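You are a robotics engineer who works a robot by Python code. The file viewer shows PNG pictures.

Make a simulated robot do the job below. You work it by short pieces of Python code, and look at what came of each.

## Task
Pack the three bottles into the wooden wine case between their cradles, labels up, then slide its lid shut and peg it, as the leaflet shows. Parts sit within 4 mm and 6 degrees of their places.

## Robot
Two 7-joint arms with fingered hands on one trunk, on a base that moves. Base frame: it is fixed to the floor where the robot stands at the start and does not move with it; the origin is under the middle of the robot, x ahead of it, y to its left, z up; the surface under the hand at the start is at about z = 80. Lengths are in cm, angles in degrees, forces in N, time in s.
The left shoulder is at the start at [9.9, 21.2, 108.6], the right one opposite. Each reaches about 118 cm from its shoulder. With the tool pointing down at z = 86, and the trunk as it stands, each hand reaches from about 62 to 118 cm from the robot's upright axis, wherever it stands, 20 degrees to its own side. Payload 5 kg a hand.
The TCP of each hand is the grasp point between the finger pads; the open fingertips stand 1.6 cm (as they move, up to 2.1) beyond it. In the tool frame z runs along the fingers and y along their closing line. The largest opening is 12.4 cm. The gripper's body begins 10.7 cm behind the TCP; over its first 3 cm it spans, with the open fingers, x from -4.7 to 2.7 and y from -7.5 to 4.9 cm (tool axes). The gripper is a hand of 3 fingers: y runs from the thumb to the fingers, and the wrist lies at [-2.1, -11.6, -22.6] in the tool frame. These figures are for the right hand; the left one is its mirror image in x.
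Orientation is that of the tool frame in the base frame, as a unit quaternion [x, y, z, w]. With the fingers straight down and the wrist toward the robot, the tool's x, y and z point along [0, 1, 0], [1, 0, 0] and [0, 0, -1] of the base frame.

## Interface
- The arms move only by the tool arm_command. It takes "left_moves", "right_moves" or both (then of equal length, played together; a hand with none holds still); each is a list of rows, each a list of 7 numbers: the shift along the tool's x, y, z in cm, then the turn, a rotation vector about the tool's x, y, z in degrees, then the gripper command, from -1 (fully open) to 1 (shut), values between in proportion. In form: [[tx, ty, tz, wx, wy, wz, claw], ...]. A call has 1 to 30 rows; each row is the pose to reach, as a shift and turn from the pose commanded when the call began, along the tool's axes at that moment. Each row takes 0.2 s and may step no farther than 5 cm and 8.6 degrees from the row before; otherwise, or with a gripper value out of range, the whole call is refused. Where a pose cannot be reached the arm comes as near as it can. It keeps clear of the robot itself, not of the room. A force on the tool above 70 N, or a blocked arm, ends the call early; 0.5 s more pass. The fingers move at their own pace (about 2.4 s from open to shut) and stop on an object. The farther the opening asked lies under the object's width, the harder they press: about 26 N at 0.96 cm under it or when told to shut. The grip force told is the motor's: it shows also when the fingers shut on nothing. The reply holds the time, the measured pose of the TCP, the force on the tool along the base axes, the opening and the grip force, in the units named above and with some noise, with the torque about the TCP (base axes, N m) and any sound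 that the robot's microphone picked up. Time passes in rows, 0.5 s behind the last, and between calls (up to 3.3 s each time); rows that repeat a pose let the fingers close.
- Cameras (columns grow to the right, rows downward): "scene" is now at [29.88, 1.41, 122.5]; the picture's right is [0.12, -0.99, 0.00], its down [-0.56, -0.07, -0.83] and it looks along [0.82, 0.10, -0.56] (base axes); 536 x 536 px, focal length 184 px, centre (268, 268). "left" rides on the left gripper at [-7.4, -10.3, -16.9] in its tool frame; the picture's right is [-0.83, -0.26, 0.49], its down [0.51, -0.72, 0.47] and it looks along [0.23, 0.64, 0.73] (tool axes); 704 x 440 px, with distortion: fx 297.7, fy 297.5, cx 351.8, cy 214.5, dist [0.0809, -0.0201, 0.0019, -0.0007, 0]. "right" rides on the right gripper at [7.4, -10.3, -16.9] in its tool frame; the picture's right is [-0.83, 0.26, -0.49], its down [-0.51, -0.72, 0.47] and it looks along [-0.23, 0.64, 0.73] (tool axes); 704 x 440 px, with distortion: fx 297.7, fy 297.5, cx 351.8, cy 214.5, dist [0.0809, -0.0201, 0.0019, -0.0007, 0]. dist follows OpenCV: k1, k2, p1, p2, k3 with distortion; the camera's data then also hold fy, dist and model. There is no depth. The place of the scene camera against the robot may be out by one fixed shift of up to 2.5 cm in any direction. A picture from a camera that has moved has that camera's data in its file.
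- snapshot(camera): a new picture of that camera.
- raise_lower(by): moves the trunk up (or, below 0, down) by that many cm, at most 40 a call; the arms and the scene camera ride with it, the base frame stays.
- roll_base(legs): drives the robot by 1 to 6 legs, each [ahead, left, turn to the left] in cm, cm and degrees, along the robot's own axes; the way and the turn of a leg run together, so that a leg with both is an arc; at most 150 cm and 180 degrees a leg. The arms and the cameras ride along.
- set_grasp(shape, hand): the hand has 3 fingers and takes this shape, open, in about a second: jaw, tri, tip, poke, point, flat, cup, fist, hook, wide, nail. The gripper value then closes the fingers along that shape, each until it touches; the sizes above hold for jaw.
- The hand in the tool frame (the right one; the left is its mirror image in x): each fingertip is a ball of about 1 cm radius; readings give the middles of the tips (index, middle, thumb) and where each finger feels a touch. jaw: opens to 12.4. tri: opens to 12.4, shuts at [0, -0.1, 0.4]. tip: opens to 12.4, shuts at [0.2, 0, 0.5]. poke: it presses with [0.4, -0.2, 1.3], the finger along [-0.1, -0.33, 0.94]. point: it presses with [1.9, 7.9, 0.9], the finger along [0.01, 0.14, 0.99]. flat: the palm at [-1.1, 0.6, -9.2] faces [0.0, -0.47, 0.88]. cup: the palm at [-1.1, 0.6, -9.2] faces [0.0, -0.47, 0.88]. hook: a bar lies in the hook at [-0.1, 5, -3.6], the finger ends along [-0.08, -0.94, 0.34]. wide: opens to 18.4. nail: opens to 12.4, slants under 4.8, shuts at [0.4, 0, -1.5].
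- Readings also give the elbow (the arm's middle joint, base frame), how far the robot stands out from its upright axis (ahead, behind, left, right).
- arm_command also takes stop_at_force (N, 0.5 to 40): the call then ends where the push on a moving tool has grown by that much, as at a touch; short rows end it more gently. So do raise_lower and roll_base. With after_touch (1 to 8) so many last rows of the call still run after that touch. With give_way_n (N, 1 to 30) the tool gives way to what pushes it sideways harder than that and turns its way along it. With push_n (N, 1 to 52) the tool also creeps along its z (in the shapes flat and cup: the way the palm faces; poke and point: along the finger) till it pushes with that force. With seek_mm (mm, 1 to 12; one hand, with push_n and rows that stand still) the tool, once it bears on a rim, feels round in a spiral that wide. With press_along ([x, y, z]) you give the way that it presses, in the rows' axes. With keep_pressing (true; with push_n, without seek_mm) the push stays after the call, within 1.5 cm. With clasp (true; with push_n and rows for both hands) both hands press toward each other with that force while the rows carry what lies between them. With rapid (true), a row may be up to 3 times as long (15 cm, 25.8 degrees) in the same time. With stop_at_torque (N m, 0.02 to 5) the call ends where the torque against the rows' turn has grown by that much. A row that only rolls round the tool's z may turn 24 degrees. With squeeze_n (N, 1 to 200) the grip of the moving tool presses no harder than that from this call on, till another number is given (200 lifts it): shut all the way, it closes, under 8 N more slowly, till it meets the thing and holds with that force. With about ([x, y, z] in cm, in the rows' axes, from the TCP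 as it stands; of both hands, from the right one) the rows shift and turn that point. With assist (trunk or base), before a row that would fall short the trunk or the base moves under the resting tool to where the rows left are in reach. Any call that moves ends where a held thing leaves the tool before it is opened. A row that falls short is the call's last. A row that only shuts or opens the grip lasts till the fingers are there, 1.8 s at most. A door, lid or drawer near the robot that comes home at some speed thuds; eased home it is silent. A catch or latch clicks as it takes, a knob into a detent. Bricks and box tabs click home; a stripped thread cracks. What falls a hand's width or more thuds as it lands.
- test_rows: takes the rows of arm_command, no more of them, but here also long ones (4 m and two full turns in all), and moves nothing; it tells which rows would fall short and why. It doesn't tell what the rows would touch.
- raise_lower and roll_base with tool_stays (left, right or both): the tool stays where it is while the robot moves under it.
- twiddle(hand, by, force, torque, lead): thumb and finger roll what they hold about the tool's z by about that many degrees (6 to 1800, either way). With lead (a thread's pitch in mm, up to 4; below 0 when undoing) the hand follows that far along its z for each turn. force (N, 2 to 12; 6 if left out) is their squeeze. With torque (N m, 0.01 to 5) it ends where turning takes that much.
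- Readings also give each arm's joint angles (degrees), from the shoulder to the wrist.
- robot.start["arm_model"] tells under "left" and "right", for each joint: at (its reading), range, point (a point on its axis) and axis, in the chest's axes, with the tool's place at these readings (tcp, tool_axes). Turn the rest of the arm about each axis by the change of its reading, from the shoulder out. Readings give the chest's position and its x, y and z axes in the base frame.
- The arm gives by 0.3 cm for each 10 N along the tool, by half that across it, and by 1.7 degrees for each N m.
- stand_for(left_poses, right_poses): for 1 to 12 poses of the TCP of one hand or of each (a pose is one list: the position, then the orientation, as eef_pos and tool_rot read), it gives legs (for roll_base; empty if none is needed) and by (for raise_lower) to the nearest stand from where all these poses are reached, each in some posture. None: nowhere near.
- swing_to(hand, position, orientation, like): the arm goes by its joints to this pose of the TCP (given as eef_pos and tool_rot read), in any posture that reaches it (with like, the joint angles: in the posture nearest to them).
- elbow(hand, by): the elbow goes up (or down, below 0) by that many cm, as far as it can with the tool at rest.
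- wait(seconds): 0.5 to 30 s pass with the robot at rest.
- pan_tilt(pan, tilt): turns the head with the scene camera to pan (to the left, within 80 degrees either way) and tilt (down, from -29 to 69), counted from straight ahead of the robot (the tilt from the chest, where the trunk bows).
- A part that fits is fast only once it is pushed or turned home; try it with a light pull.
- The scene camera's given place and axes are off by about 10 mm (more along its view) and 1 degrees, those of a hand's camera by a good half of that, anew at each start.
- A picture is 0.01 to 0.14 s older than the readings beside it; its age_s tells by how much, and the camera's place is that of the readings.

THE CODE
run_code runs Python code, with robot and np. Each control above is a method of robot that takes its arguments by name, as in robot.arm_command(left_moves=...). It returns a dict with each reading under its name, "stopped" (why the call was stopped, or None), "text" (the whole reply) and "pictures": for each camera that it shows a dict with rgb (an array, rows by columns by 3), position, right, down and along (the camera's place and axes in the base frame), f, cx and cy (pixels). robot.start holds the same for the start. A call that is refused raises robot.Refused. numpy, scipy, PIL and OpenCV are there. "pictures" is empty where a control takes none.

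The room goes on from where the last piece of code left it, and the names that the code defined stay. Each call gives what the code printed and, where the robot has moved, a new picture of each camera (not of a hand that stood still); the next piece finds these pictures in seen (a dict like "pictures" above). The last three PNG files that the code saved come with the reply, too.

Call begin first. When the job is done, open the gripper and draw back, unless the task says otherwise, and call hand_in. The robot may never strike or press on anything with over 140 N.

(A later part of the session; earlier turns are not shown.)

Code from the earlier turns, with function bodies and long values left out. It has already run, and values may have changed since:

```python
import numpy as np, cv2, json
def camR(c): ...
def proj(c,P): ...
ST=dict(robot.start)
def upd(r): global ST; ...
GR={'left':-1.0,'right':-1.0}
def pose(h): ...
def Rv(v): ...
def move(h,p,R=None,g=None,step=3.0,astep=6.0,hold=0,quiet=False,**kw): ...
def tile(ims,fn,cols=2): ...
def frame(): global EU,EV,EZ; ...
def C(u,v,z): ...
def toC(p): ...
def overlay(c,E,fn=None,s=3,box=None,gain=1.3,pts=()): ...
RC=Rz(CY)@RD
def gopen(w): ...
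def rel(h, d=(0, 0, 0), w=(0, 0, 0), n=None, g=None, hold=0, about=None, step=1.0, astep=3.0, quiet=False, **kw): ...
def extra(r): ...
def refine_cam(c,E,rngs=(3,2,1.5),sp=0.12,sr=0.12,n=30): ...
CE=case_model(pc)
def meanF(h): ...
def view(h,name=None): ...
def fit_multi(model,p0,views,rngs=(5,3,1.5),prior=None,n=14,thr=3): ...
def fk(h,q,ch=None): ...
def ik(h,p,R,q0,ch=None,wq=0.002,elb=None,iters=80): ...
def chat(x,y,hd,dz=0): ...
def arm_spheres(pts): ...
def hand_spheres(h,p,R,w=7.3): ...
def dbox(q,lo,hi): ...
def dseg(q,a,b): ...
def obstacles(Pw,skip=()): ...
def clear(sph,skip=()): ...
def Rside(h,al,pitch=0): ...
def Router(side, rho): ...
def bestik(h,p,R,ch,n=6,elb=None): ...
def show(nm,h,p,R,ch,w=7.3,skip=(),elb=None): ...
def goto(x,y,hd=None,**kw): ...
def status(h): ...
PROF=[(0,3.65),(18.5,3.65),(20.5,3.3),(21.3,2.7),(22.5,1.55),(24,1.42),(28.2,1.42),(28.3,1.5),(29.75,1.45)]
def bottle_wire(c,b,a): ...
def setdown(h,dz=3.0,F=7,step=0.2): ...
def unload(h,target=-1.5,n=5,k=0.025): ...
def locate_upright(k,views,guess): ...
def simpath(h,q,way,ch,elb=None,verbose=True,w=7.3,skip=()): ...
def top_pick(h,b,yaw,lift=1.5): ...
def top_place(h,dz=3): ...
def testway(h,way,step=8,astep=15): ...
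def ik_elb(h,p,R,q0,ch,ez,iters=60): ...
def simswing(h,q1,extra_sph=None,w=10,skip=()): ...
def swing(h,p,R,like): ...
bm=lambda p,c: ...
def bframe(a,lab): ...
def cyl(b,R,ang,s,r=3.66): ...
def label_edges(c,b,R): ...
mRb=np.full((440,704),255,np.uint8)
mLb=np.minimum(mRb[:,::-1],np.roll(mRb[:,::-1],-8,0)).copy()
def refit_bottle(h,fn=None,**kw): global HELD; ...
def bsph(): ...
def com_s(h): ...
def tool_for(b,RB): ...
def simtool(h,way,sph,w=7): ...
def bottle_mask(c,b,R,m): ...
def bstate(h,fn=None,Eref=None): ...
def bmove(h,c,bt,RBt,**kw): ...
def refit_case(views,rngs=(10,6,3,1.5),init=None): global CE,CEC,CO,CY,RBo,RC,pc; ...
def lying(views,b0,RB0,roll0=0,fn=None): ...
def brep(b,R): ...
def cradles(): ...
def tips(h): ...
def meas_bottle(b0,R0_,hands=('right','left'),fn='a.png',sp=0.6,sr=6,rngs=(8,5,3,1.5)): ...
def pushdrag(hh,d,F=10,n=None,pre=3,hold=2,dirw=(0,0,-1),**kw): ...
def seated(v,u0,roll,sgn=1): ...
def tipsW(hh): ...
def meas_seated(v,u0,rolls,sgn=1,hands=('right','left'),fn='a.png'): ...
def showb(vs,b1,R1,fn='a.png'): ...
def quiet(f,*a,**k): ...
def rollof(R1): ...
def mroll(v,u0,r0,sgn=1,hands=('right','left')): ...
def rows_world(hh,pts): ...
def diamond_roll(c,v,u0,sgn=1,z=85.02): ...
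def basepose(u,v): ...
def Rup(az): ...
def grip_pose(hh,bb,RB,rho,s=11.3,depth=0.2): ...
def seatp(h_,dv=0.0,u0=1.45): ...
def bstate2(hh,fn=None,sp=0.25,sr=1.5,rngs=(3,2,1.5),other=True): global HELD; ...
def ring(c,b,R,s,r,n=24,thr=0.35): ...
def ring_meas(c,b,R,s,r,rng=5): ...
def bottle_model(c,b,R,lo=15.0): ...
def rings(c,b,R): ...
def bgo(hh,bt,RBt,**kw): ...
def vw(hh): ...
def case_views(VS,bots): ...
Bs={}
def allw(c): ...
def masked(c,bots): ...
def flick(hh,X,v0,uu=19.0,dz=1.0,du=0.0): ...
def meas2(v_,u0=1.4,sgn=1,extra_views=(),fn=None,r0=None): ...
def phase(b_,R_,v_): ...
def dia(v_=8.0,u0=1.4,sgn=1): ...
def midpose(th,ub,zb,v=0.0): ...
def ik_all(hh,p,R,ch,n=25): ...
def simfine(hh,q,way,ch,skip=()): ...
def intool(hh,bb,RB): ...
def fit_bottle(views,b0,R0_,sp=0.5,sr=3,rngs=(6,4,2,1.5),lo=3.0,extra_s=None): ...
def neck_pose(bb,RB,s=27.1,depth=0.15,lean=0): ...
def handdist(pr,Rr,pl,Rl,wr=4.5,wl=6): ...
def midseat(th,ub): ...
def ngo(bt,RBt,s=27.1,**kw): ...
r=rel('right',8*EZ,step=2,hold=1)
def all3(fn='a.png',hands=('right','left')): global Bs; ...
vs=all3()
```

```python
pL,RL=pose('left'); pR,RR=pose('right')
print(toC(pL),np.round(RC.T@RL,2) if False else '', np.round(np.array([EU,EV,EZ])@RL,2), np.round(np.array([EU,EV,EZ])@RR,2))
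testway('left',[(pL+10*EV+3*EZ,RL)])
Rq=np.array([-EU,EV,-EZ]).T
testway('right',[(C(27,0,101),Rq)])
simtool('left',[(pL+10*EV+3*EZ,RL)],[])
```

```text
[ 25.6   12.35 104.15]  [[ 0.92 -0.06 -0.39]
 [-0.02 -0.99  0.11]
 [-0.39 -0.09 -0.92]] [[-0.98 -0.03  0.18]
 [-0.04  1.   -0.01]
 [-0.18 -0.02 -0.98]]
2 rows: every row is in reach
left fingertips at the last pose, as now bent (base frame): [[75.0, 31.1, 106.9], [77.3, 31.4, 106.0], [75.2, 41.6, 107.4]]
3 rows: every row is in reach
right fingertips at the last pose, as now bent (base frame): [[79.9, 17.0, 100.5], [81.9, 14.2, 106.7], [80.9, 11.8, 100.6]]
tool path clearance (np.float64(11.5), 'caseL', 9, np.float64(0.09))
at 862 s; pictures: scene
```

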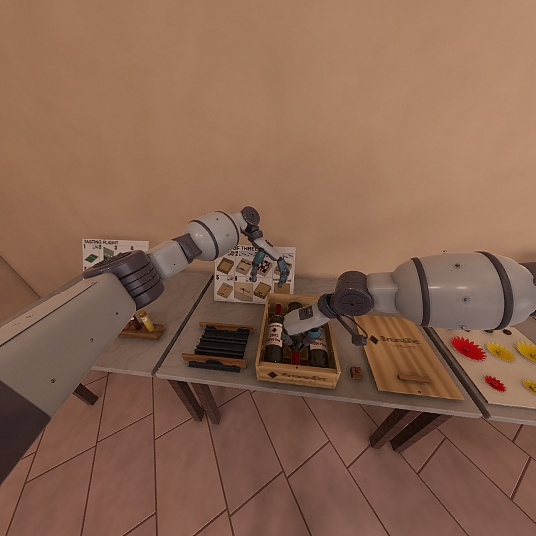

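```python
print(handdist(C(25,-1,100),Rq,pL+10*EV+3*EZ,RL))
move('left',pL+10*EV+3*EZ,RL)
move('right',C(25,-1,100),Rq,hold=2)
LANE={'3':(8,1),'2':(0,-1),'1':(-8,1)}
PB={'3':np.array([1.4,8.1,8.0,6.0,85.03]),'2':np.array([31.4,-0.1,0,5.5,85.03]),'1':np.array([1.4,-8.0,-8.0,-8.4,85.03])}
def bpose(k,q):
    sg=LANE[k][1]; a=C(q[0]+sg*25.35,q[2],q[4])-C(q[0]+sg*4.5,q[1],q[4]); a/=np.linalg.norm(a)
    b=C(q[0]+sg*4.5,q[1],q[4])-4.5*a; lat=np.cross(EZ,a)*sg
    e0=np.cos(np.radians(q[3]))*EZ+np.sin(np.radians(q[3]))*lat
    return b,np.array([e0,np.cross(a,e0),a]).T
def occl(c,k):
    # hide what the other bottles / near walls cover
    m=c['mask'].copy(); vc=toC(c['position'])[1]
    for j in LANE:
        if j!=k and abs(LANE[j][0]-vc)<abs(LANE[k][0]-vc):
            b,R=bpose(j,PB[j]); A=np.linspace(0,2*np.pi,24)
            for (s0,r0),(s1,r1) in zip(PROF[:-1],PROF[1:]):
                Pp=np.vstack([b+s*R[:,2]+(r+.12)*(np.cos(A)[:,None]*R[:,0]+np.sin(A)[:,None]*R[:,1]) for s,r in((s0,r0),(s1,r1))])
                cv2.fillConvexPoly(m,cv2.convexHull(np.round(proj(c,Pp)).astype(np.int32)),0)
    top=np.array([C(1.0,-12.2,89.9),C(1.0,12.2,89.9),C(31.9,12.2,91),C(31.9,-12.2,91)]); top[0]=C(1.0,-12.2,90.6); top[1]=C(1.0,12.2,90.6)
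    Pp=np.vstack([np.linspace(top[i],top[(i+1)%4],15) for i in range(4)]); q=(Pp-c['position'])@camR(c); Pp=Pp[(q[:,2]>1)&(np.hypot(q[:,0],q[:,1])<1.7*q[:,2])]
    mm=np.zeros_like(m); cv2.fillPoly(mm,[np.round(proj(c,Pp)).astype(np.int32)],1); m[mm==0]=0
    c2=dict(c); c2['mask']=m; return c2
def fitk(k,vs,say=True,keep=True,rngs=(4,2.5,1.5,1.2)):
    vv=[occl(c,k) for c in vs]; p0=PB[k].copy(); p0[4]=85.03
    q=quiet(fit_multi,lambda q,c:bottle_model(c,*bpose(k,q),3),p0,vv,rngs=rngs,prior=[0.3,0.2,0.12,6,0.03],n=10)
    if keep: PB[k]=q; Bs[k]=bpose(k,q)
    if say: print(k,'u %.2f v_body %.2f v_neck %.2f roll %.1f z %.2f | psi %.1f'%(*q,q[3]-15.7*(q[1]-LANE[k][0])))
    return q
vs=all3()
for vv in ([vs[0]],[vs[1]],vs):
    for k in '321': fitk(k,vv,keep=len(vv)==2)
    print()
tile([overlay(v_,allw(v_),None,2) for v_ in vs],'a.png',1)
```

```text
(np.float64(9.1), 12, 11)
left t 863.6 p [ 75.9   36.31 107.46] F [-0.4, 0.0, 0.3] T [0.04, 0.03, -0.02] open 8.42 gf 0.0 stop: None
   err [0.16 0.02 0.31] [ 0.05 -0.12  0.22]
right t 865.9 p [ 78.43  13.29 100.15] F [1.0, -0.5, -0.3] T [0.02, 0.01, -0.02] open 3.17 gf 0.2 stop: None
   err [-0.22  0.18  0.15] [-0.12  0.11  0.19]
3 u 1.55 v_body 8.31 v_neck 8.11 roll 5.9 z 84.86 | psi 1.1
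2 u 31.53 v_body 0.16 v_neck 0.04 roll 3.2 z 84.92 | psi 0.7
1 u 1.44 v_body -7.99 v_neck -8.12 roll -8.4 z 85.00 | psi -8.5

3 u 1.42 v_body 8.12 v_neck 7.86 roll 7.4 z 84.97 | psi 5.4
2 u 31.44 v_body -0.01 v_neck -0.02 roll 4.5 z 85.03 | psi 4.7
1 u 1.38 v_body -8.23 v_neck -8.02 roll -8.2 z 84.97 | psi -4.6

3 u 1.46 v_body 8.15 v_neck 7.80 roll 8.0 z 85.02 | psi 5.6
2 u 31.53 v_body 0.16 v_neck -0.11 roll 3.7 z 84.97 | psi 1.2
1 u 1.44 v_body -8.07 v_neck -8.11 roll -7.8 z 85.05 | psi -6.6
at 866 s; pictures: scene, right, left, a.png
```

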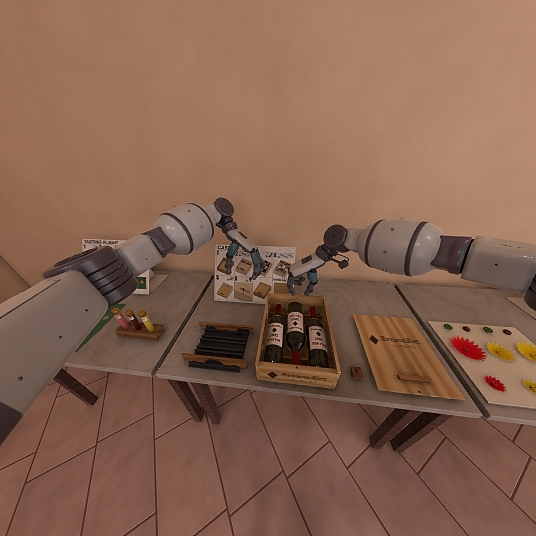

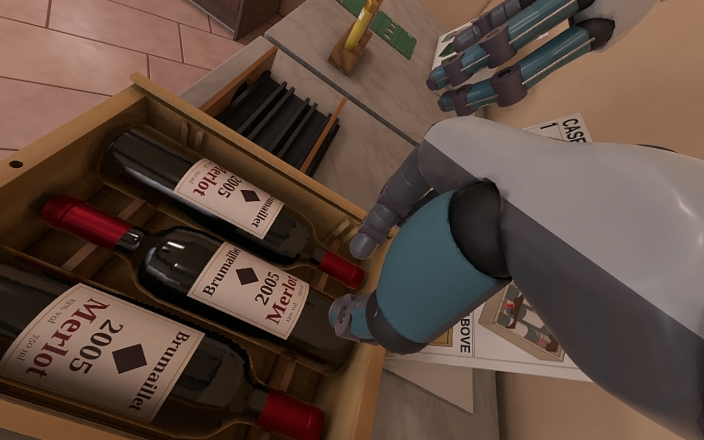

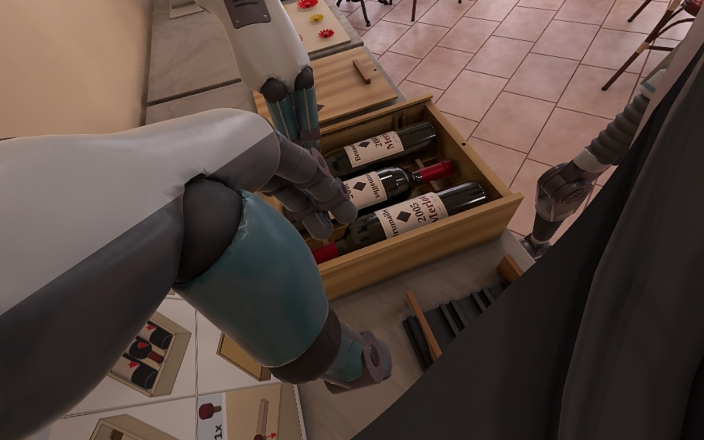

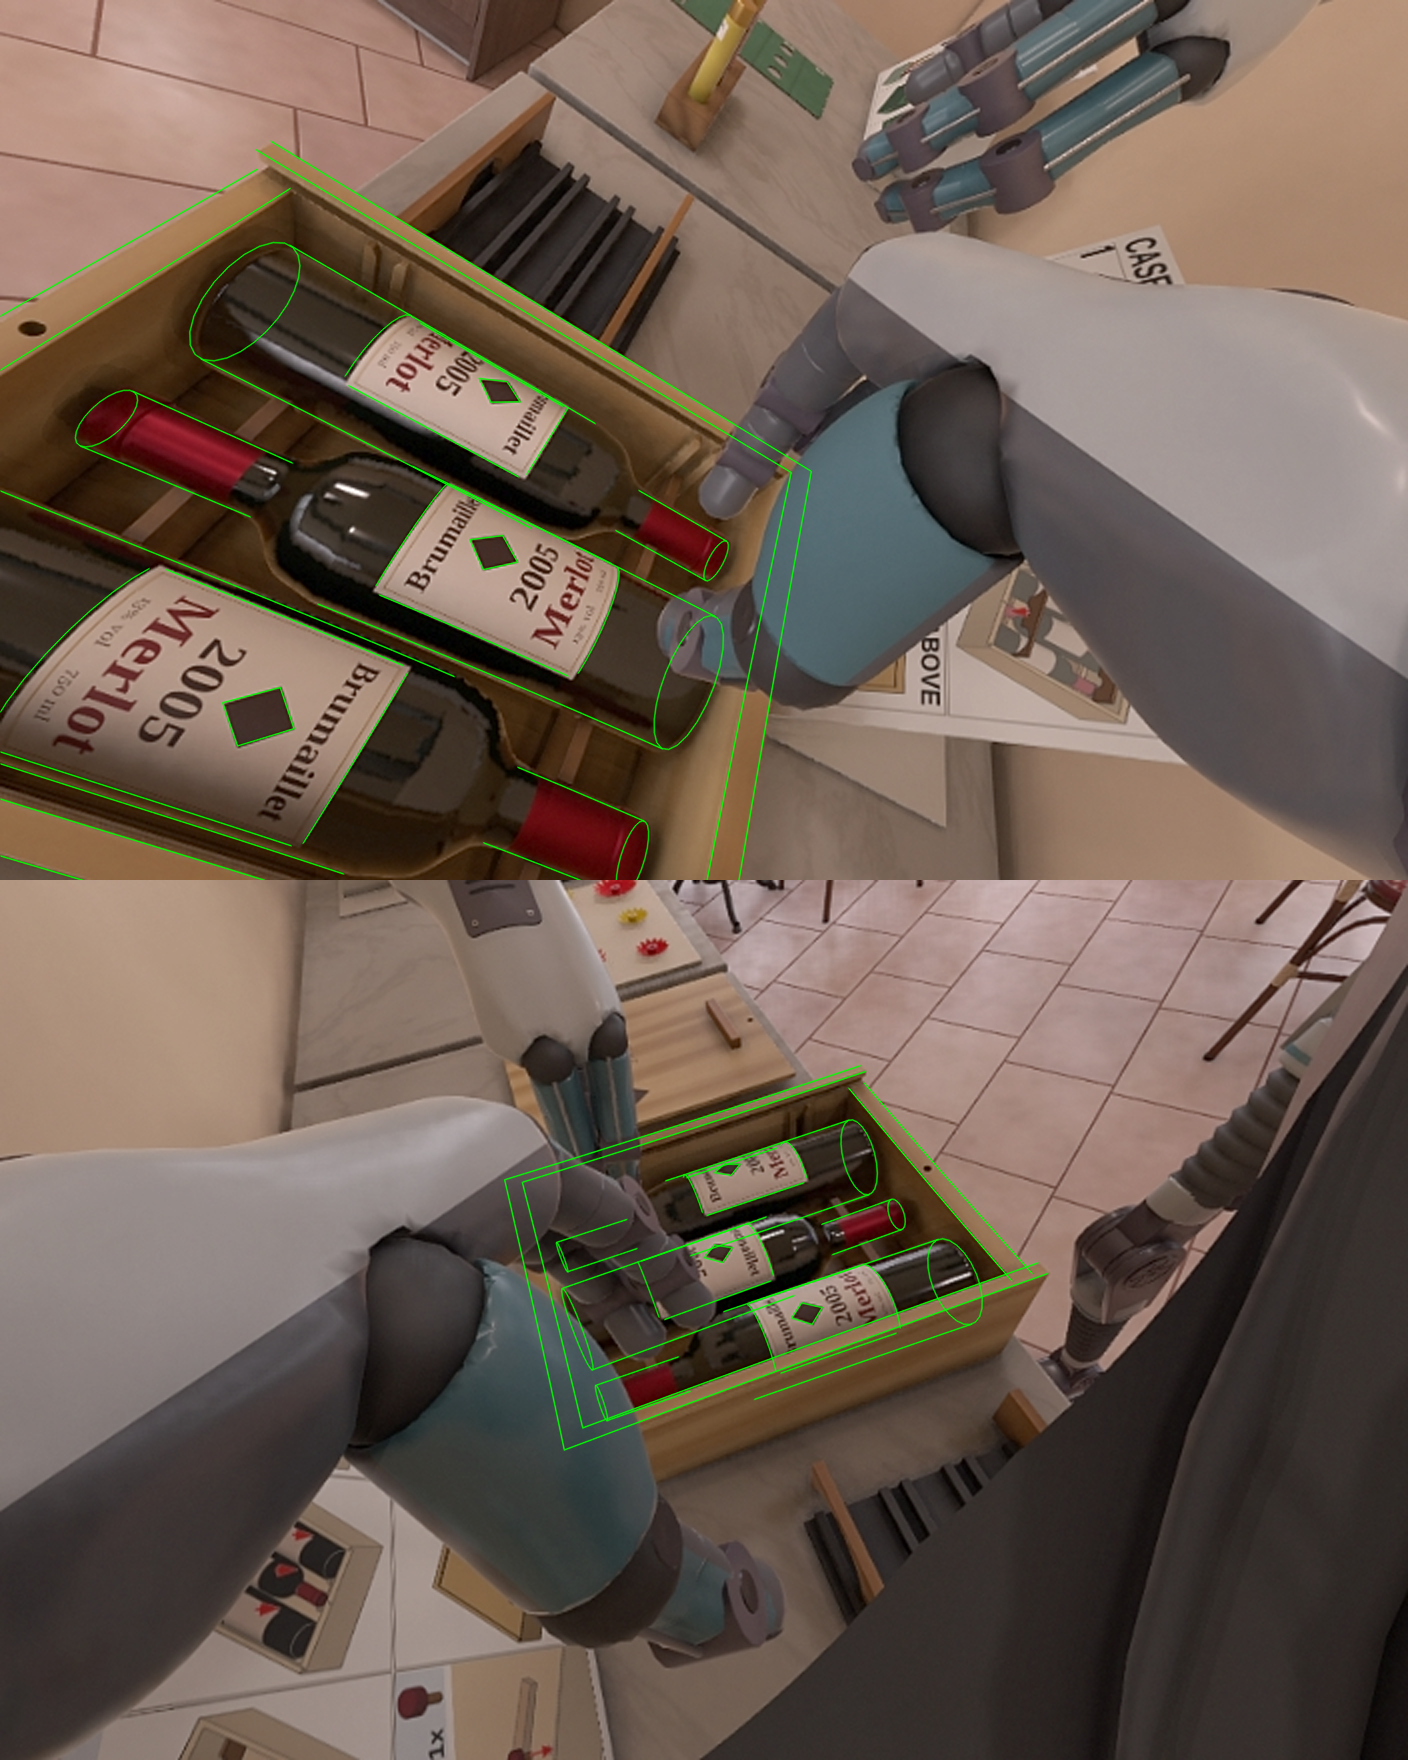

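```python
r=move('right',C(20.3,-8.05,93),Rq,g=1.0,hold=5); extra(r); print(tipsW('right'))
def FC(hh): F=meanF(hh); return np.round([F@EU,F@EV,F[2]],2)
F0=FC('right'); print(F0)
r=rel('right',-2.2*EZ,step=0.8,quiet=True)
r=rel('right',-1.5*EZ,step=0.2,stop_at_force=4); r=rel('right',n=1,hold=3,quiet=True); extra(r); print(tipsW('right'),toC(pose('right')[0]),FC('right'))
def rcam(hh='right'):
    c=quiet(refine_cam,masked(vw(hh),Bs.values()),CE,rngs=(2.5,1.5),sp=0.08,sr=0.08); c['mask']=mRb if hh=='right' else mLb; return c
c=rcam(); fitk('1',[c]); overlay(c,allw(c),'a.png',2);
```

```text
right t 868.1 p [75.14  5.32 93.05] F [-1.0, -0.4, 0.1] T [0.02, -0.01, 0.05] open 0.01 gf 26.0 stop: None
   err [ 0.08 -0.11  0.05] [-0.12  0.11  0.19]
  | left_mean force: [0.12, 0.12, -0.04]
  | left_fingertips: [[-1.23, 5.24, 0.52], [1.2, 5.23, 0.46], [0.02, -5.25, 0.38]]
  | right_mean force: [0.1, -0.12, 0.12]
  | right_fingertips: [[0.39, 0.52, 0.47], [-1.28, -0.48, -6.31], [-0.05, -0.82, 0.3]]
[[19.97 -7.65 92.58]
 [21.66 -8.64 99.36]
 [20.41 -8.99 92.75]]
[ 0.08 -0.13  0.12]
right t 871.2 p [75.15  5.45 90.06] F [-0.4, 0.5, 0.4] T [-0.04, -0.01, -0.01] open 0.01 gf 25.5 stop: stopped in row 8 (right hand): the force on the tool changed by as much as was asked; the commanded pose now lies on the row's line, as far along as the tool got
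  | left_mean force: [-0.17, 0.13, -0.15]
  | left_fingertips: [[-1.23, 5.24, 0.52], [1.2, 5.23, 0.46], [0.02, -5.25, 0.38]]
  | right_mean force: [-0.08, -0.03, 0.87]
  | right_fingertips: [[0.39, 0.52, 0.47], [-1.36, -0.22, -7.07], [-0.05, -0.82, 0.3]]
[[19.98 -7.52 89.59]
 [21.75 -8.24 97.13]
 [20.42 -8.86 89.76]] [20.37 -8.04 90.06] [-0.08 -0.02  0.87]
1 u 1.38 v_body -8.00 v_neck -7.89 roll -9.4 z 84.89 | psi -9.4
at 872 s; pictures: scene, right, a.png
```

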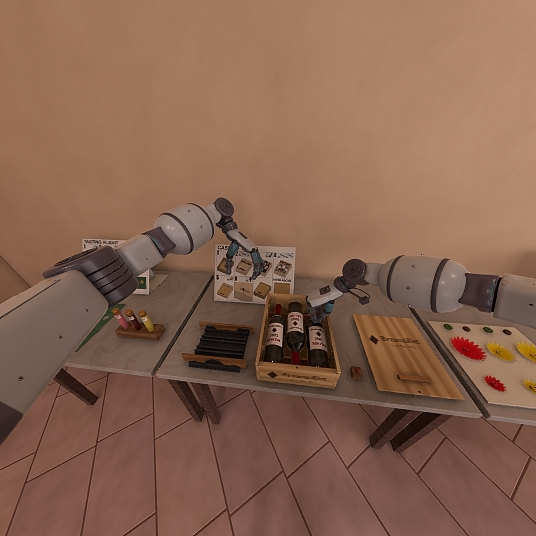

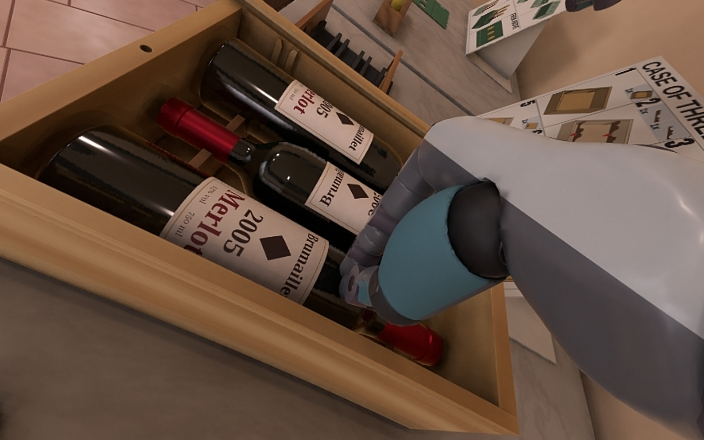

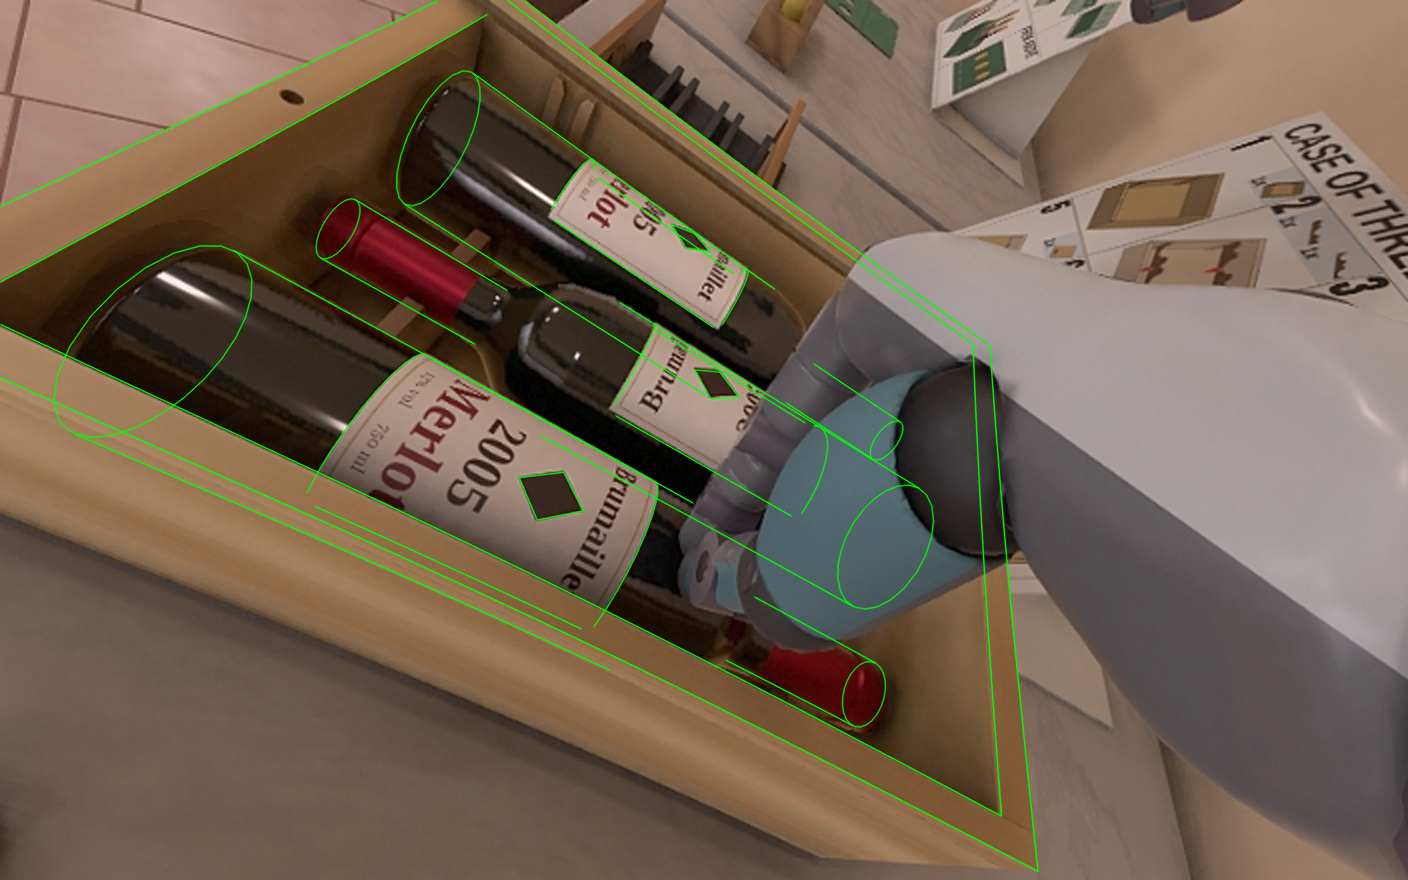

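```python
def line(k,hh='right',fit=True):
    t_=tipsW(hh); s='tcp %s F %s idx %s th %s'%(np.round(toC(pose(hh)[0]),2),FC(hh),np.round(t_[0],2),np.round(t_[2],2))
    if fit:
        c=rcam(hh); q=fitk(k,[c],say=False,rngs=(5,2.5,1.5,1.2)); s+=' | u %.2f vb %.2f vn %.2f roll %.1f dia %.1f'%(*q[:4],diamond_roll(c,LANE[k][0],q[0],LANE[k][1]))
    print(s)
line('1')
for i in range(8):
    r=rel('right',-0.18*EZ,n=1,hold=3,quiet=True); line('1',fit=False)
    if meanF('right')[2]>14: break
line('1'); print(r.get('right_touch'))
for i in range(3):
    r=rel('right',0.15*EV,n=1,hold=3,quiet=True); line('1')
print(r.get('right_touch'))
```

```text
tcp [20.37 -8.04 90.06] F [-0.08 -0.02  0.87] idx [19.98 -7.52 89.59] th [20.42 -8.86 89.76] | u 1.38 vb -7.98 vn -7.89 roll -9.5 dia -9.8
tcp [20.37 -8.02 90.04] F [-0.15 -0.12  3.65] idx [19.98 -7.5  89.57] th [20.43 -8.84 89.74]
tcp [20.41 -8.02 89.95] F [-0.69 -0.79  7.  ] idx [19.99 -7.63 89.49] th [20.46 -8.84 89.65]
tcp [20.41 -8.03 89.95] F [-0.87 -0.23  9.08] idx [20.   -7.64 89.49] th [20.47 -8.85 89.65]
tcp [20.42 -8.   89.94] F [-1.16 -0.35 12.96] idx [20.01 -7.61 89.48] th [20.47 -8.82 89.63]
tcp [20.32 -8.   89.92] F [-1.23 -0.19 16.47] idx [19.91 -7.61 89.46] th [20.37 -8.82 89.62]
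tcp [20.32 -8.   89.92] F [-1.23 -0.19 16.47] idx [19.91 -7.61 89.46] th [20.37 -8.82 89.62] | u 1.37 vb -7.98 vn -7.91 roll -8.3 dia -9.0
None
tcp [20.3  -7.95 89.91] F [ 0.74 -1.48 16.16] idx [19.89 -7.56 89.45] th [20.4  -8.85 89.65] | u 1.38 vb -7.91 vn -7.90 roll -8.4 dia -8.3
tcp [20.44 -7.79 89.97] F [-0.37 -1.88 15.74] idx [20.03 -7.4  89.51] th [20.53 -8.69 89.71] | u 1.39 vb -7.92 vn -7.87 roll -8.0 dia -7.7
tcp [20.51 -7.6  89.94] F [ 0.53 -1.41 13.45] idx [20.1  -7.21 89.48] th [20.6  -8.5  89.68] | u 1.58 vb -7.91 vn -7.88 roll -7.5 dia -7.3
None
at 879 s; pictures: scene, right
```

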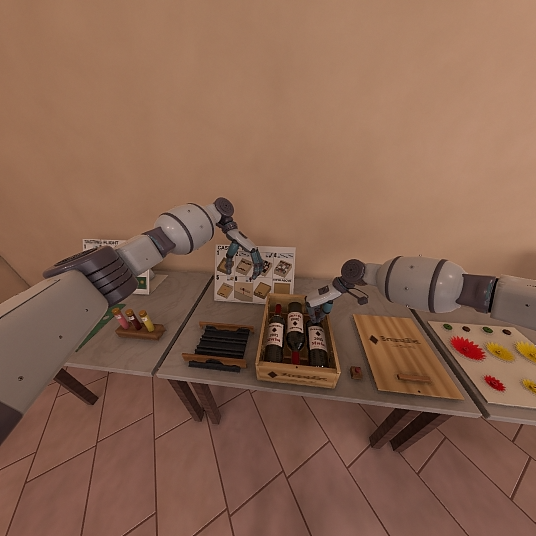

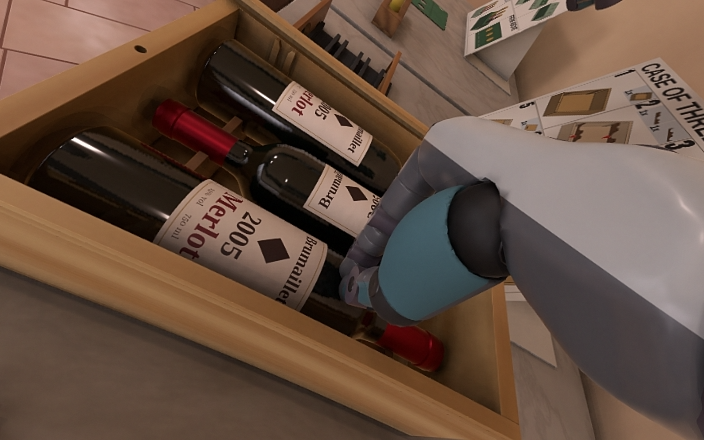

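```python
r=rel('right',1.5*EZ,step=0.5,quiet=True)
r=move('right',C(20.3,-14,101),Rq)
r=upd(robot.set_grasp(shape='flat',hand='right')); GR['right']=-1.0; extra(r); print(r['right_opening']); print(tipsW('right'))
c=view('right'); c2=view('left')
```

```text
right t 882.7 p [ 75.96  -0.27 100.91] F [0.7, -1.0, 0.3] T [0.04, 0.03, 0.0] open 0.01 gf 25.9 stop: None
   err [ 0.01  0.18 -0.09] [ 0.12 -0.11 -0.38]
  | left_fingertips: [[-1.23, 5.24, 0.52], [1.2, 5.23, 0.46], [0.02, -5.25, 0.38]]
  | right_fingertips: [[1.4, 11.59, -2.69], [-1.43, 12.54, -1.92], [5.61, 6.77, -5.63]]
11.9
[[ 19.03  -2.18 103.67]
 [ 21.86  -1.25 102.91]
 [ 14.78  -6.98 106.6 ]]
at 884 s; pictures: scene, right
```

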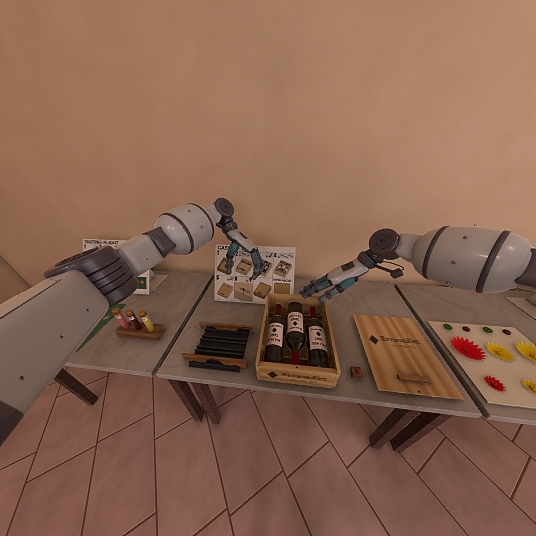

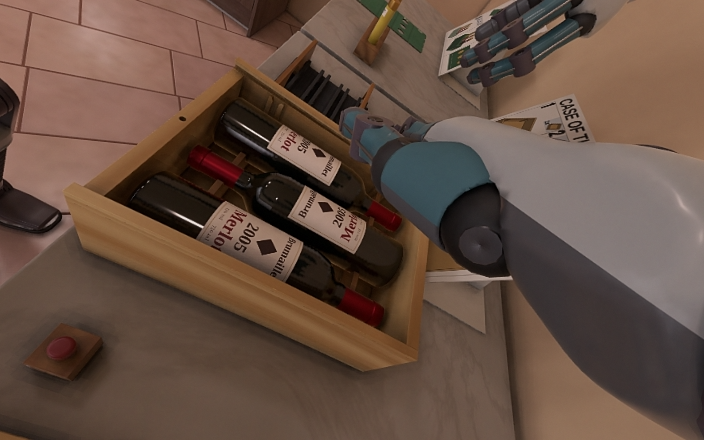

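```python
move('left',pL,RL)
def Rflat(inc): return Rv(-(inc-28)*EU)@Rq
MT=np.array([-1.43,12.54,-1.92])
Rf=Rflat(43); print(np.round(np.array([EU,EV,EZ])@Rf@np.array([0,.88,.47]),2))
pt=C(20.0,-8.15,91.0)-Rf@MT; print(toC(pt))
testway('right',[(pt+8*EZ,Rf),(pt,Rf)])
r=move('right',pt+8*EZ,Rf); r=move('right',pt,Rf,step=1.5,stop_at_force=5,hold=2); print(tipsW('right'))
def line(k,hh='right',fit=True,cam='left',ti=1):
    t_=tipsW(hh); s='tcp %s F %s tip %s'%(np.round(toC(pose(hh)[0]),2),FC(hh),np.round(t_[ti],2))
    if fit:
        c=rcam(cam); q=fitk(k,[c],say=False,rngs=(4,2.5,1.5,1.2)); s+=' | u %.2f vb %.2f vn %.2f roll %.1f dia %.1f'%(*q[:4],diamond_roll(c,LANE[k][0],q[0],LANE[k][1]))
    print(s)
line('1')
r=rel('right',-2.0*EZ,step=0.2,stop_at_force=3.5); r=rel('right',n=1,hold=3,quiet=True); extra(r); line('1')
c=rcam('left'); overlay(c,allw(c),'a.png',2);
```

```text
left t 885.1 p [ 77.17  26.35 104.23] F [-0.4, 0.5, 0.0] T [0.01, 0.05, 0.03] open 8.42 gf 0.1 stop: None
   err [-0.07 -0.05  0.08] [ 0.05 -0.01  0.22]
[-0.    0.73 -0.68]
[ 18.57 -20.76  92.39]
2 rows: every row is in reach
right fingertips at the last pose, as now bent (base frame): [[71.9, 4.4, 92.1], [74.8, 6.0, 91.1], [69.1, -0.1, 96.0]]
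right t 886.3 p [ 75.34  -7.39 100.23] F [0.2, 0.0, -0.4] T [-0.01, 0.0, -0.01] open 11.9 gf 0.2 stop: None
   err [ 0.08  0.   -0.16] [ 0.02 -0.01  0.04]
right t 890.0 p [75.31 -7.27 92.56] F [0.4, -0.2, 0.4] T [0.01, 0.0, 0.0] open 11.9 gf 0.0 stop: None
   err [0.05 0.12 0.17] [ 0.14 -0.    0.04]
[[ 16.97  -8.43  92.41]
 [ 20.13  -7.41  91.48]
 [ 13.52 -12.5   96.42]]
tcp [ 18.64 -20.64  92.56] F [-0.13 -0.22 -0.05] tip [20.13 -7.41 91.48] | u 1.34 vb -8.28 vn -7.99 roll -7.5 dia -10.4
right t 892.5 p [75.12 -7.34 90.45] F [-0.7, -0.2, 0.2] T [0.09, 0.0, 0.02] open 11.9 gf 0.1 stop: None
  | left_mean force: [-0.1, -0.07, 0.15]
  | left_fingertips: [[-1.23, 5.24, 0.52], [1.2, 5.23, 0.46], [0.02, -5.25, 0.38]]
  | right_mean force: [0.14, -0.13, 0.98]
  | right_fingertips: [[1.66, 11.84, -2.99], [-1.57, 13.2, -2.53], [5.11, 6.89, -5.82]]
  | right_touch: [-, [-1.54, 13.26, -1.56], -]
tcp [ 18.44 -20.69  90.44] F [ 0.12 -0.15  0.98] tip [20.03 -7.29 89.5 ] | u 1.35 vb -8.27 vn -7.89 roll -8.6 dia -11.3
at 894 s; pictures: scene, right, left, a.png
```

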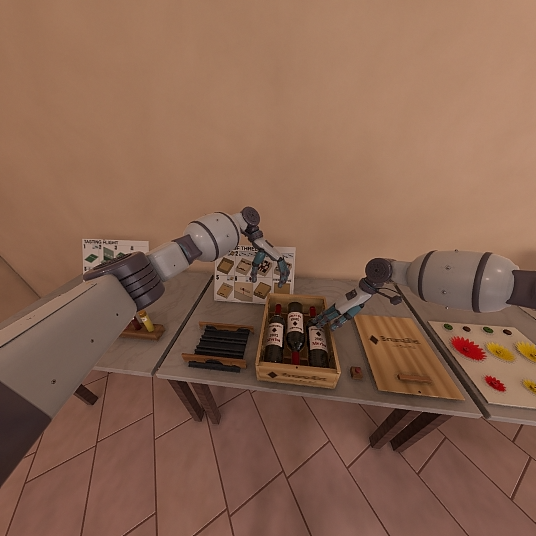

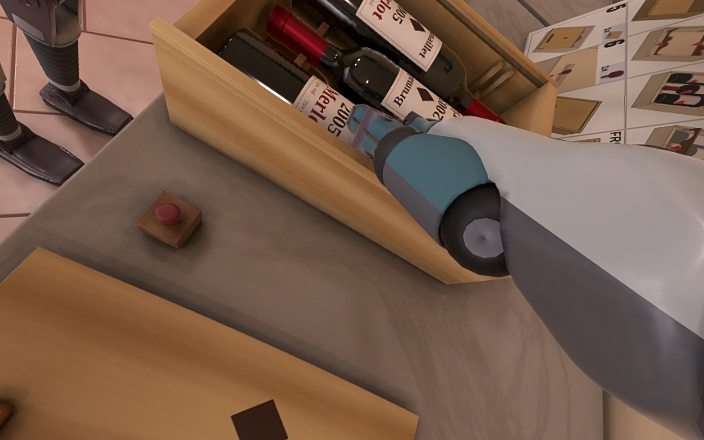

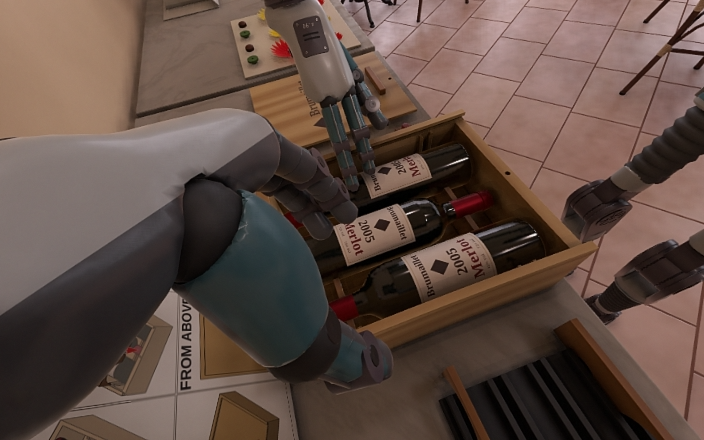

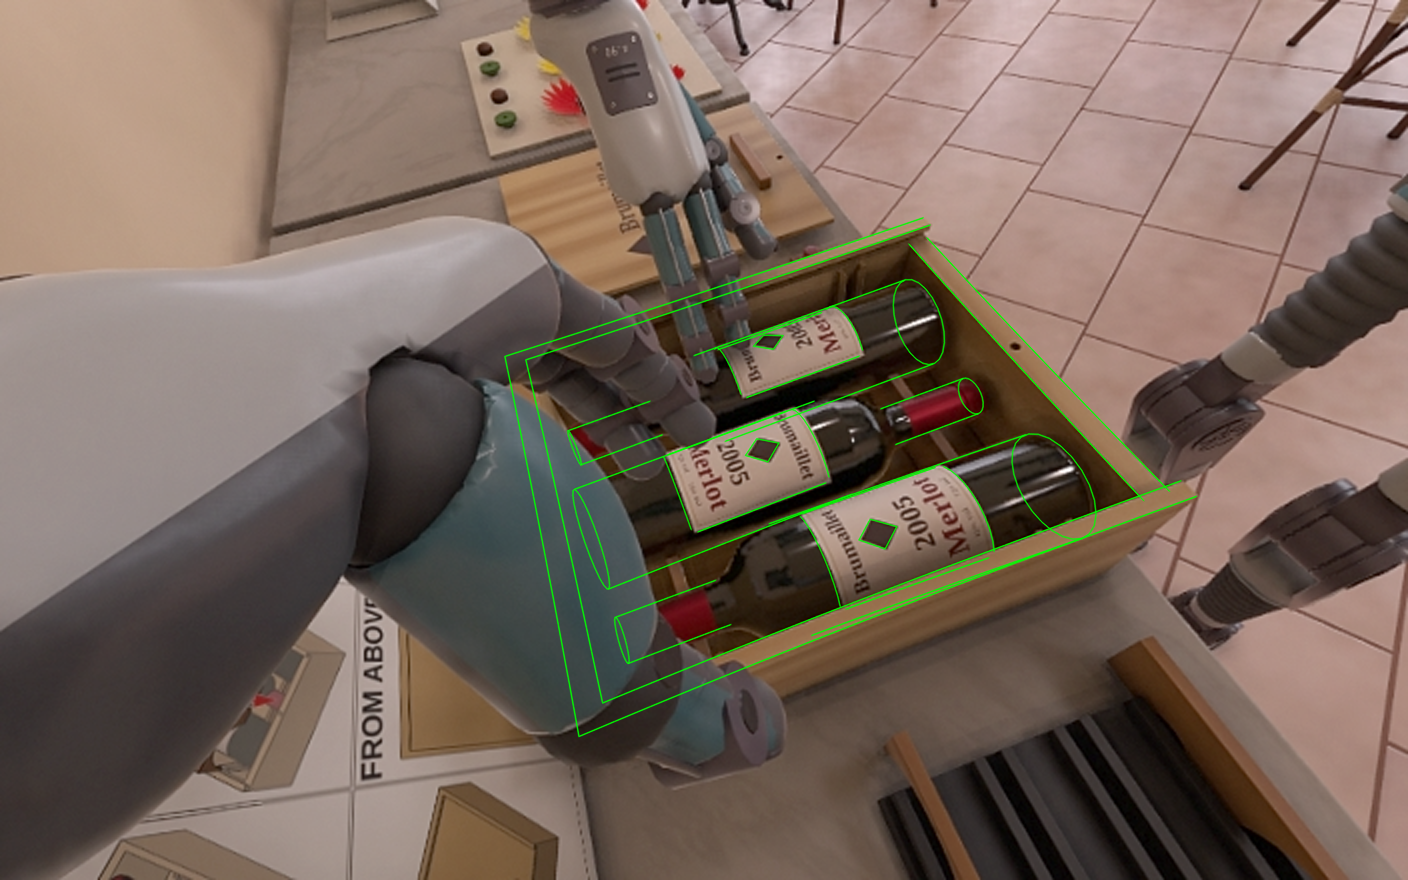

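```python
r=rel('right',0.6*EZ,step=0.3,quiet=True); r=rel('right',-1.1*EV,step=0.5,hold=1,quiet=True); print(tipsW('right'))
for i in range(10):
    r=rel('right',-0.25*EZ,n=1,hold=3,quiet=True); line('1',fit=False)
    if meanF('right')[2]>11: break
extra(r); line('1')
for i in range(3):
    r=rel('right',0.15*EV,n=1,hold=3,quiet=True); line('1')
extra(r)
```

```text
[[ 16.86  -9.61  90.73]
 [ 20.06  -8.58  89.87]
 [ 13.4  -13.66  94.74]]
tcp [ 18.6  -21.79  90.78] F [-0.06 -0.14 -0.01] tip [20.15 -8.55 89.75]
tcp [ 18.57 -21.99  90.55] F [0.35 0.18 0.95] tip [20.12 -8.74 89.58]
tcp [ 18.55 -21.91  90.27] F [-0.32 -1.98  2.53] tip [20.03 -8.53 89.46]
tcp [ 18.67 -21.75  90.16] F [-0.32 -0.27  3.85] tip [20.2  -8.49 89.29]
tcp [ 18.58 -21.82  90.06] F [-0.24 -2.22  6.67] tip [20.1  -8.55 89.27]
tcp [ 18.66 -21.78  90.01] F [-0.48 -2.82  8.68] tip [20.18 -8.51 89.36]
tcp [ 18.66 -21.73  89.76] F [-1.13 -3.37 11.49] tip [20.08 -8.29 89.35]
  | left_mean force: [0.12, 0.15, 0.24]
  | left_fingertips: [[-1.23, 5.24, 0.52], [1.2, 5.23, 0.46], [0.02, -5.25, 0.38]]
  | right_mean force: [-0.61, -3.5, 11.49]
  | right_fingertips: [[1.66, 11.84, -2.99], [-1.46, 13.21, -2.49], [5.11, 6.89, -5.82]]
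  | right_touch: [-, [-1.5, 13.22, -1.84], -]
tcp [ 18.66 -21.73  89.76] F [-1.13 -3.37 11.49] tip [20.08 -8.29 89.35] | u 1.35 vb -8.27 vn -7.95 roll -7.5 dia -9.5
tcp [ 18.56 -21.64  89.87] F [-0.85 -3.61 11.92] tip [20.08 -8.32 89.46] | u 1.36 vb -8.24 vn -7.96 roll -7.7 dia -9.4
tcp [ 18.66 -21.41  89.8 ] F [-1.24 -4.28 12.14] tip [20.24 -8.23 89.24] | u 1.37 vb -8.23 vn -8.05 roll -6.3 dia -8.3
tcp [ 18.72 -21.44  89.85] F [-1.07 -4.65 11.63] tip [20.18 -8.13 89.31] | u 1.37 vb -8.21 vn -8.07 roll -5.2 dia -7.3
  | left_mean force: [0.01, -0.08, -0.1]
  | left_fingertips: [[-1.23, 5.24, 0.52], [1.2, 5.23, 0.46], [0.02, -5.25, 0.38]]
  | right_mean force: [-0.36, -4.76, 11.63]
  | right_fingertips: [[1.66, 11.84, -2.99], [-1.44, 13.11, -2.36], [5.11, 6.89, -5.82]]
  | right_touch: [-, [-1.46, 13.04, -1.72], -]
at 906 s; pictures: scene, right
```

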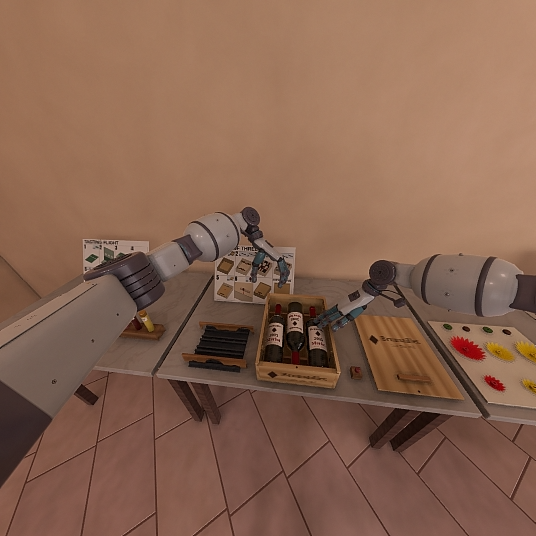

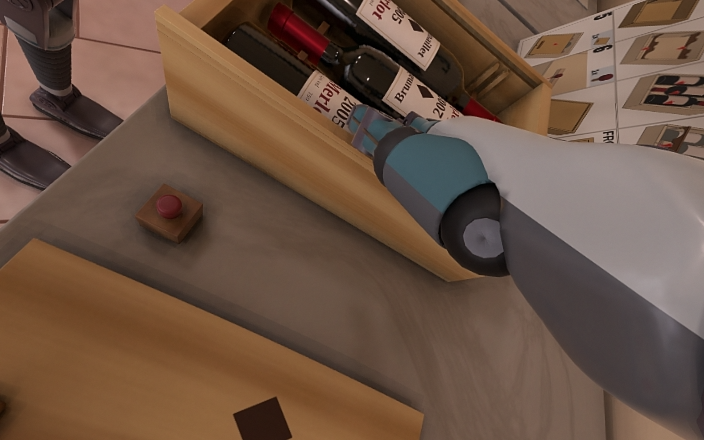

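```python
for i in range(8):
    r=rel('right',0.15*EV,n=1,hold=3,quiet=True); line('1')
    if PB['1'][3]>0.8 or abs(meanF('right')@EV)>14: break
extra(r)
```

```text
tcp [ 18.58 -21.16  89.74] F [-0.62 -3.08 11.46] tip [20.16 -7.75 89.43] | u 1.35 vb -8.27 vn -8.05 roll -5.6 dia -8.2
tcp [ 18.71 -21.08  89.79] F [-0.22 -2.93  9.12] tip [20.16 -7.69 89.25] | u 1.35 vb -8.19 vn -8.04 roll -3.6 dia -5.8
tcp [ 18.62 -20.79  89.86] F [-0.35 -3.4  13.19] tip [20.09 -7.7  89.18] | u 1.34 vb -8.21 vn -8.07 roll -3.7 dia -5.9
tcp [ 18.55 -20.82  89.66] F [ 0.08 -2.18  7.47] tip [20.07 -7.35 89.08] | u 1.34 vb -8.19 vn -8.05 roll -3.4 dia -5.4
tcp [ 18.6  -20.59  89.85] F [ 0.33 -3.18 11.23] tip [20.16 -7.52 89.12] | u 1.35 vb -8.19 vn -8.05 roll -3.6 dia -5.8
tcp [ 18.55 -20.35  89.72] F [ 0.21 -1.84  6.72] tip [20.08 -6.75 89.27] | u 1.35 vb -8.19 vn -8.01 roll -3.7 dia -5.7
tcp [ 18.64 -20.18  89.67] F [-0.11 -0.7   8.57] tip [20.08 -6.88 89.02] | u 1.35 vb -8.20 vn -7.96 roll -4.0 dia -6.2
tcp [ 18.46 -20.01  89.66] F [-0.19 -1.3  10.11] tip [19.93 -6.71 89.07] | u 1.35 vb -8.18 vn -7.99 roll -3.8 dia -6.0
  | left_mean force: [-0.08, 0.0, -0.2]
  | left_fingertips: [[-1.23, 5.24, 0.52], [1.2, 5.23, 0.46], [0.02, -5.25, 0.38]]
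  | right_mean force: [0.01, -1.31, 10.11]
  | right_fingertips: [[1.58, 11.83, -3.02], [-1.45, 13.1, -2.36], [5.11, 6.89, -5.82]]
  | right_touch: [-, [-1.53, 13.05, -1.73], -]
at 916 s; pictures: scene, right
```

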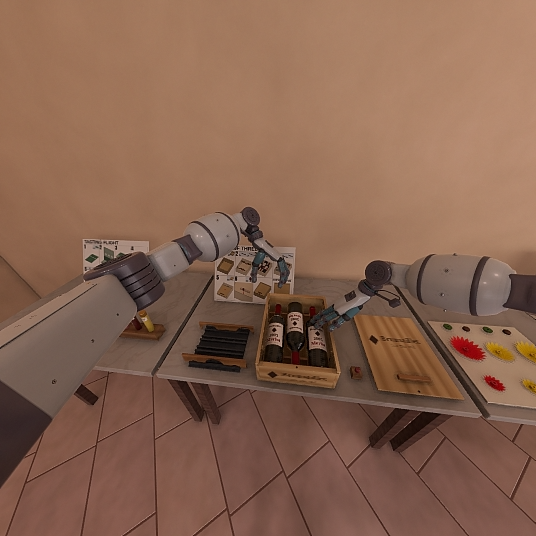

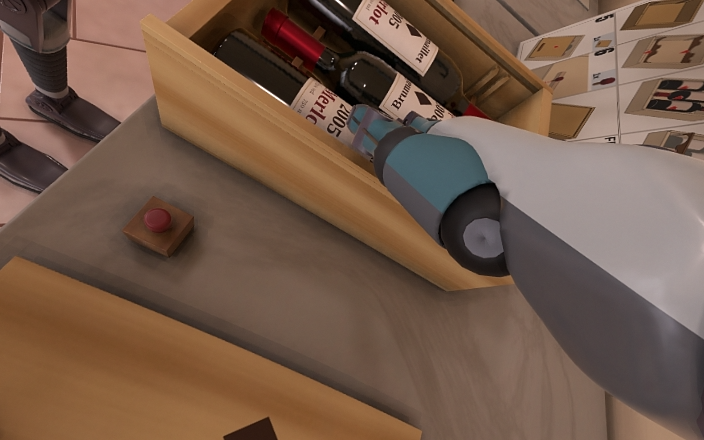

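```python
def padon(k,vt,ut,N,zt=90.0):
    r=rel('right',1.8*EZ,step=0.6,hold=1,quiet=True)
    t_=tipsW('right')[1]; r=rel('right',(vt-t_[1])*EV+(ut-t_[0])*EU,step=0.8,hold=1,quiet=True)
    t_=tipsW('right')[1]; r=rel('right',(zt-t_[2])*EZ,step=0.3,hold=1,quiet=True,stop_at_force=4)
    for i in range(14):
        F=meanF('right')[2] if i else 0
        r=rel('right',-min(0.4,max(0.12,(N-F)*0.06))*EZ,n=1,hold=3,quiet=True)
        if meanF('right')[2]>N-1.5: break
    print('touch',ST.get('right_touch')); line(k)
padon('1',-8.9,20.2,18)
for i in range(8):
    r=rel('right',0.15*EV,n=1,hold=3,quiet=True); line('1')
    if PB['1'][3]>1.3 or abs(meanF('right')@EV)>15: break
extra(r)
```

```text
touch [None, [-1.49, 13.45, -1.83], None]
tcp [ 18.9  -21.7   89.48] F [-1.14 -3.6  16.8 ] tip [20.33 -8.27 89.42] | u 1.35 vb -8.19 vn -8.05 roll -3.6 dia -5.3
tcp [ 18.81 -21.5   89.46] F [-1.75 -3.84 17.21] tip [20.32 -8.25 89.41] | u 1.36 vb -8.18 vn -8.08 roll -3.6 dia -5.5
tcp [ 18.76 -21.51  89.45] F [-2.5  -4.82 18.  ] tip [20.27 -8.26 89.2 ] | u 1.36 vb -8.18 vn -8.06 roll -3.5 dia -5.0
tcp [ 18.84 -21.45  89.49] F [-2.35 -7.47 19.19] tip [20.27 -8.15 89.32] | u 1.36 vb -8.18 vn -8.06 roll -3.3 dia -4.7
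tcp [ 18.72 -21.26  89.43] F [-1.61 -6.8  18.39] tip [20.25 -7.88 89.36] | u 1.35 vb -8.19 vn -8.04 roll -3.3 dia -4.8
tcp [ 18.83 -20.96  89.35] F [-1.09 -4.86 15.7 ] tip [20.42 -7.58 89.2 ] | u 1.35 vb -8.19 vn -8.09 roll -3.0 dia -4.9
tcp [ 18.84 -20.73  89.4 ] F [ 0.31 -3.06 15.93] tip [20.42 -7.47 89.14] | u 1.35 vb -8.18 vn -8.09 roll -3.1 dia -5.1
tcp [ 18.79 -20.71  89.36] F [-0.07 -5.64 17.97] tip [20.36 -7.44 89.21] | u 1.35 vb -8.19 vn -8.05 roll -3.0 dia -4.8
tcp [ 18.97 -20.54  89.3 ] F [ 0.29 -6.03 17.31] tip [20.49 -7.24 89.1 ] | u 1.34 vb -8.18 vn -8.07 roll -3.0 dia -4.8
  | left_mean force: [-0.21, -0.11, -0.24]
  | left_fingertips: [[-1.23, 5.24, 0.52], [1.2, 5.23, 0.46], [0.02, -5.25, 0.38]]
  | right_mean force: [1.19, -5.92, 17.31]
  | right_fingertips: [[1.58, 11.83, -3.02], [-1.43, 13.1, -2.37], [5.11, 6.89, -5.82]]
  | right_touch: [-, [-1.39, 13.05, -1.72], -]
at 936 s; pictures: scene, right
```

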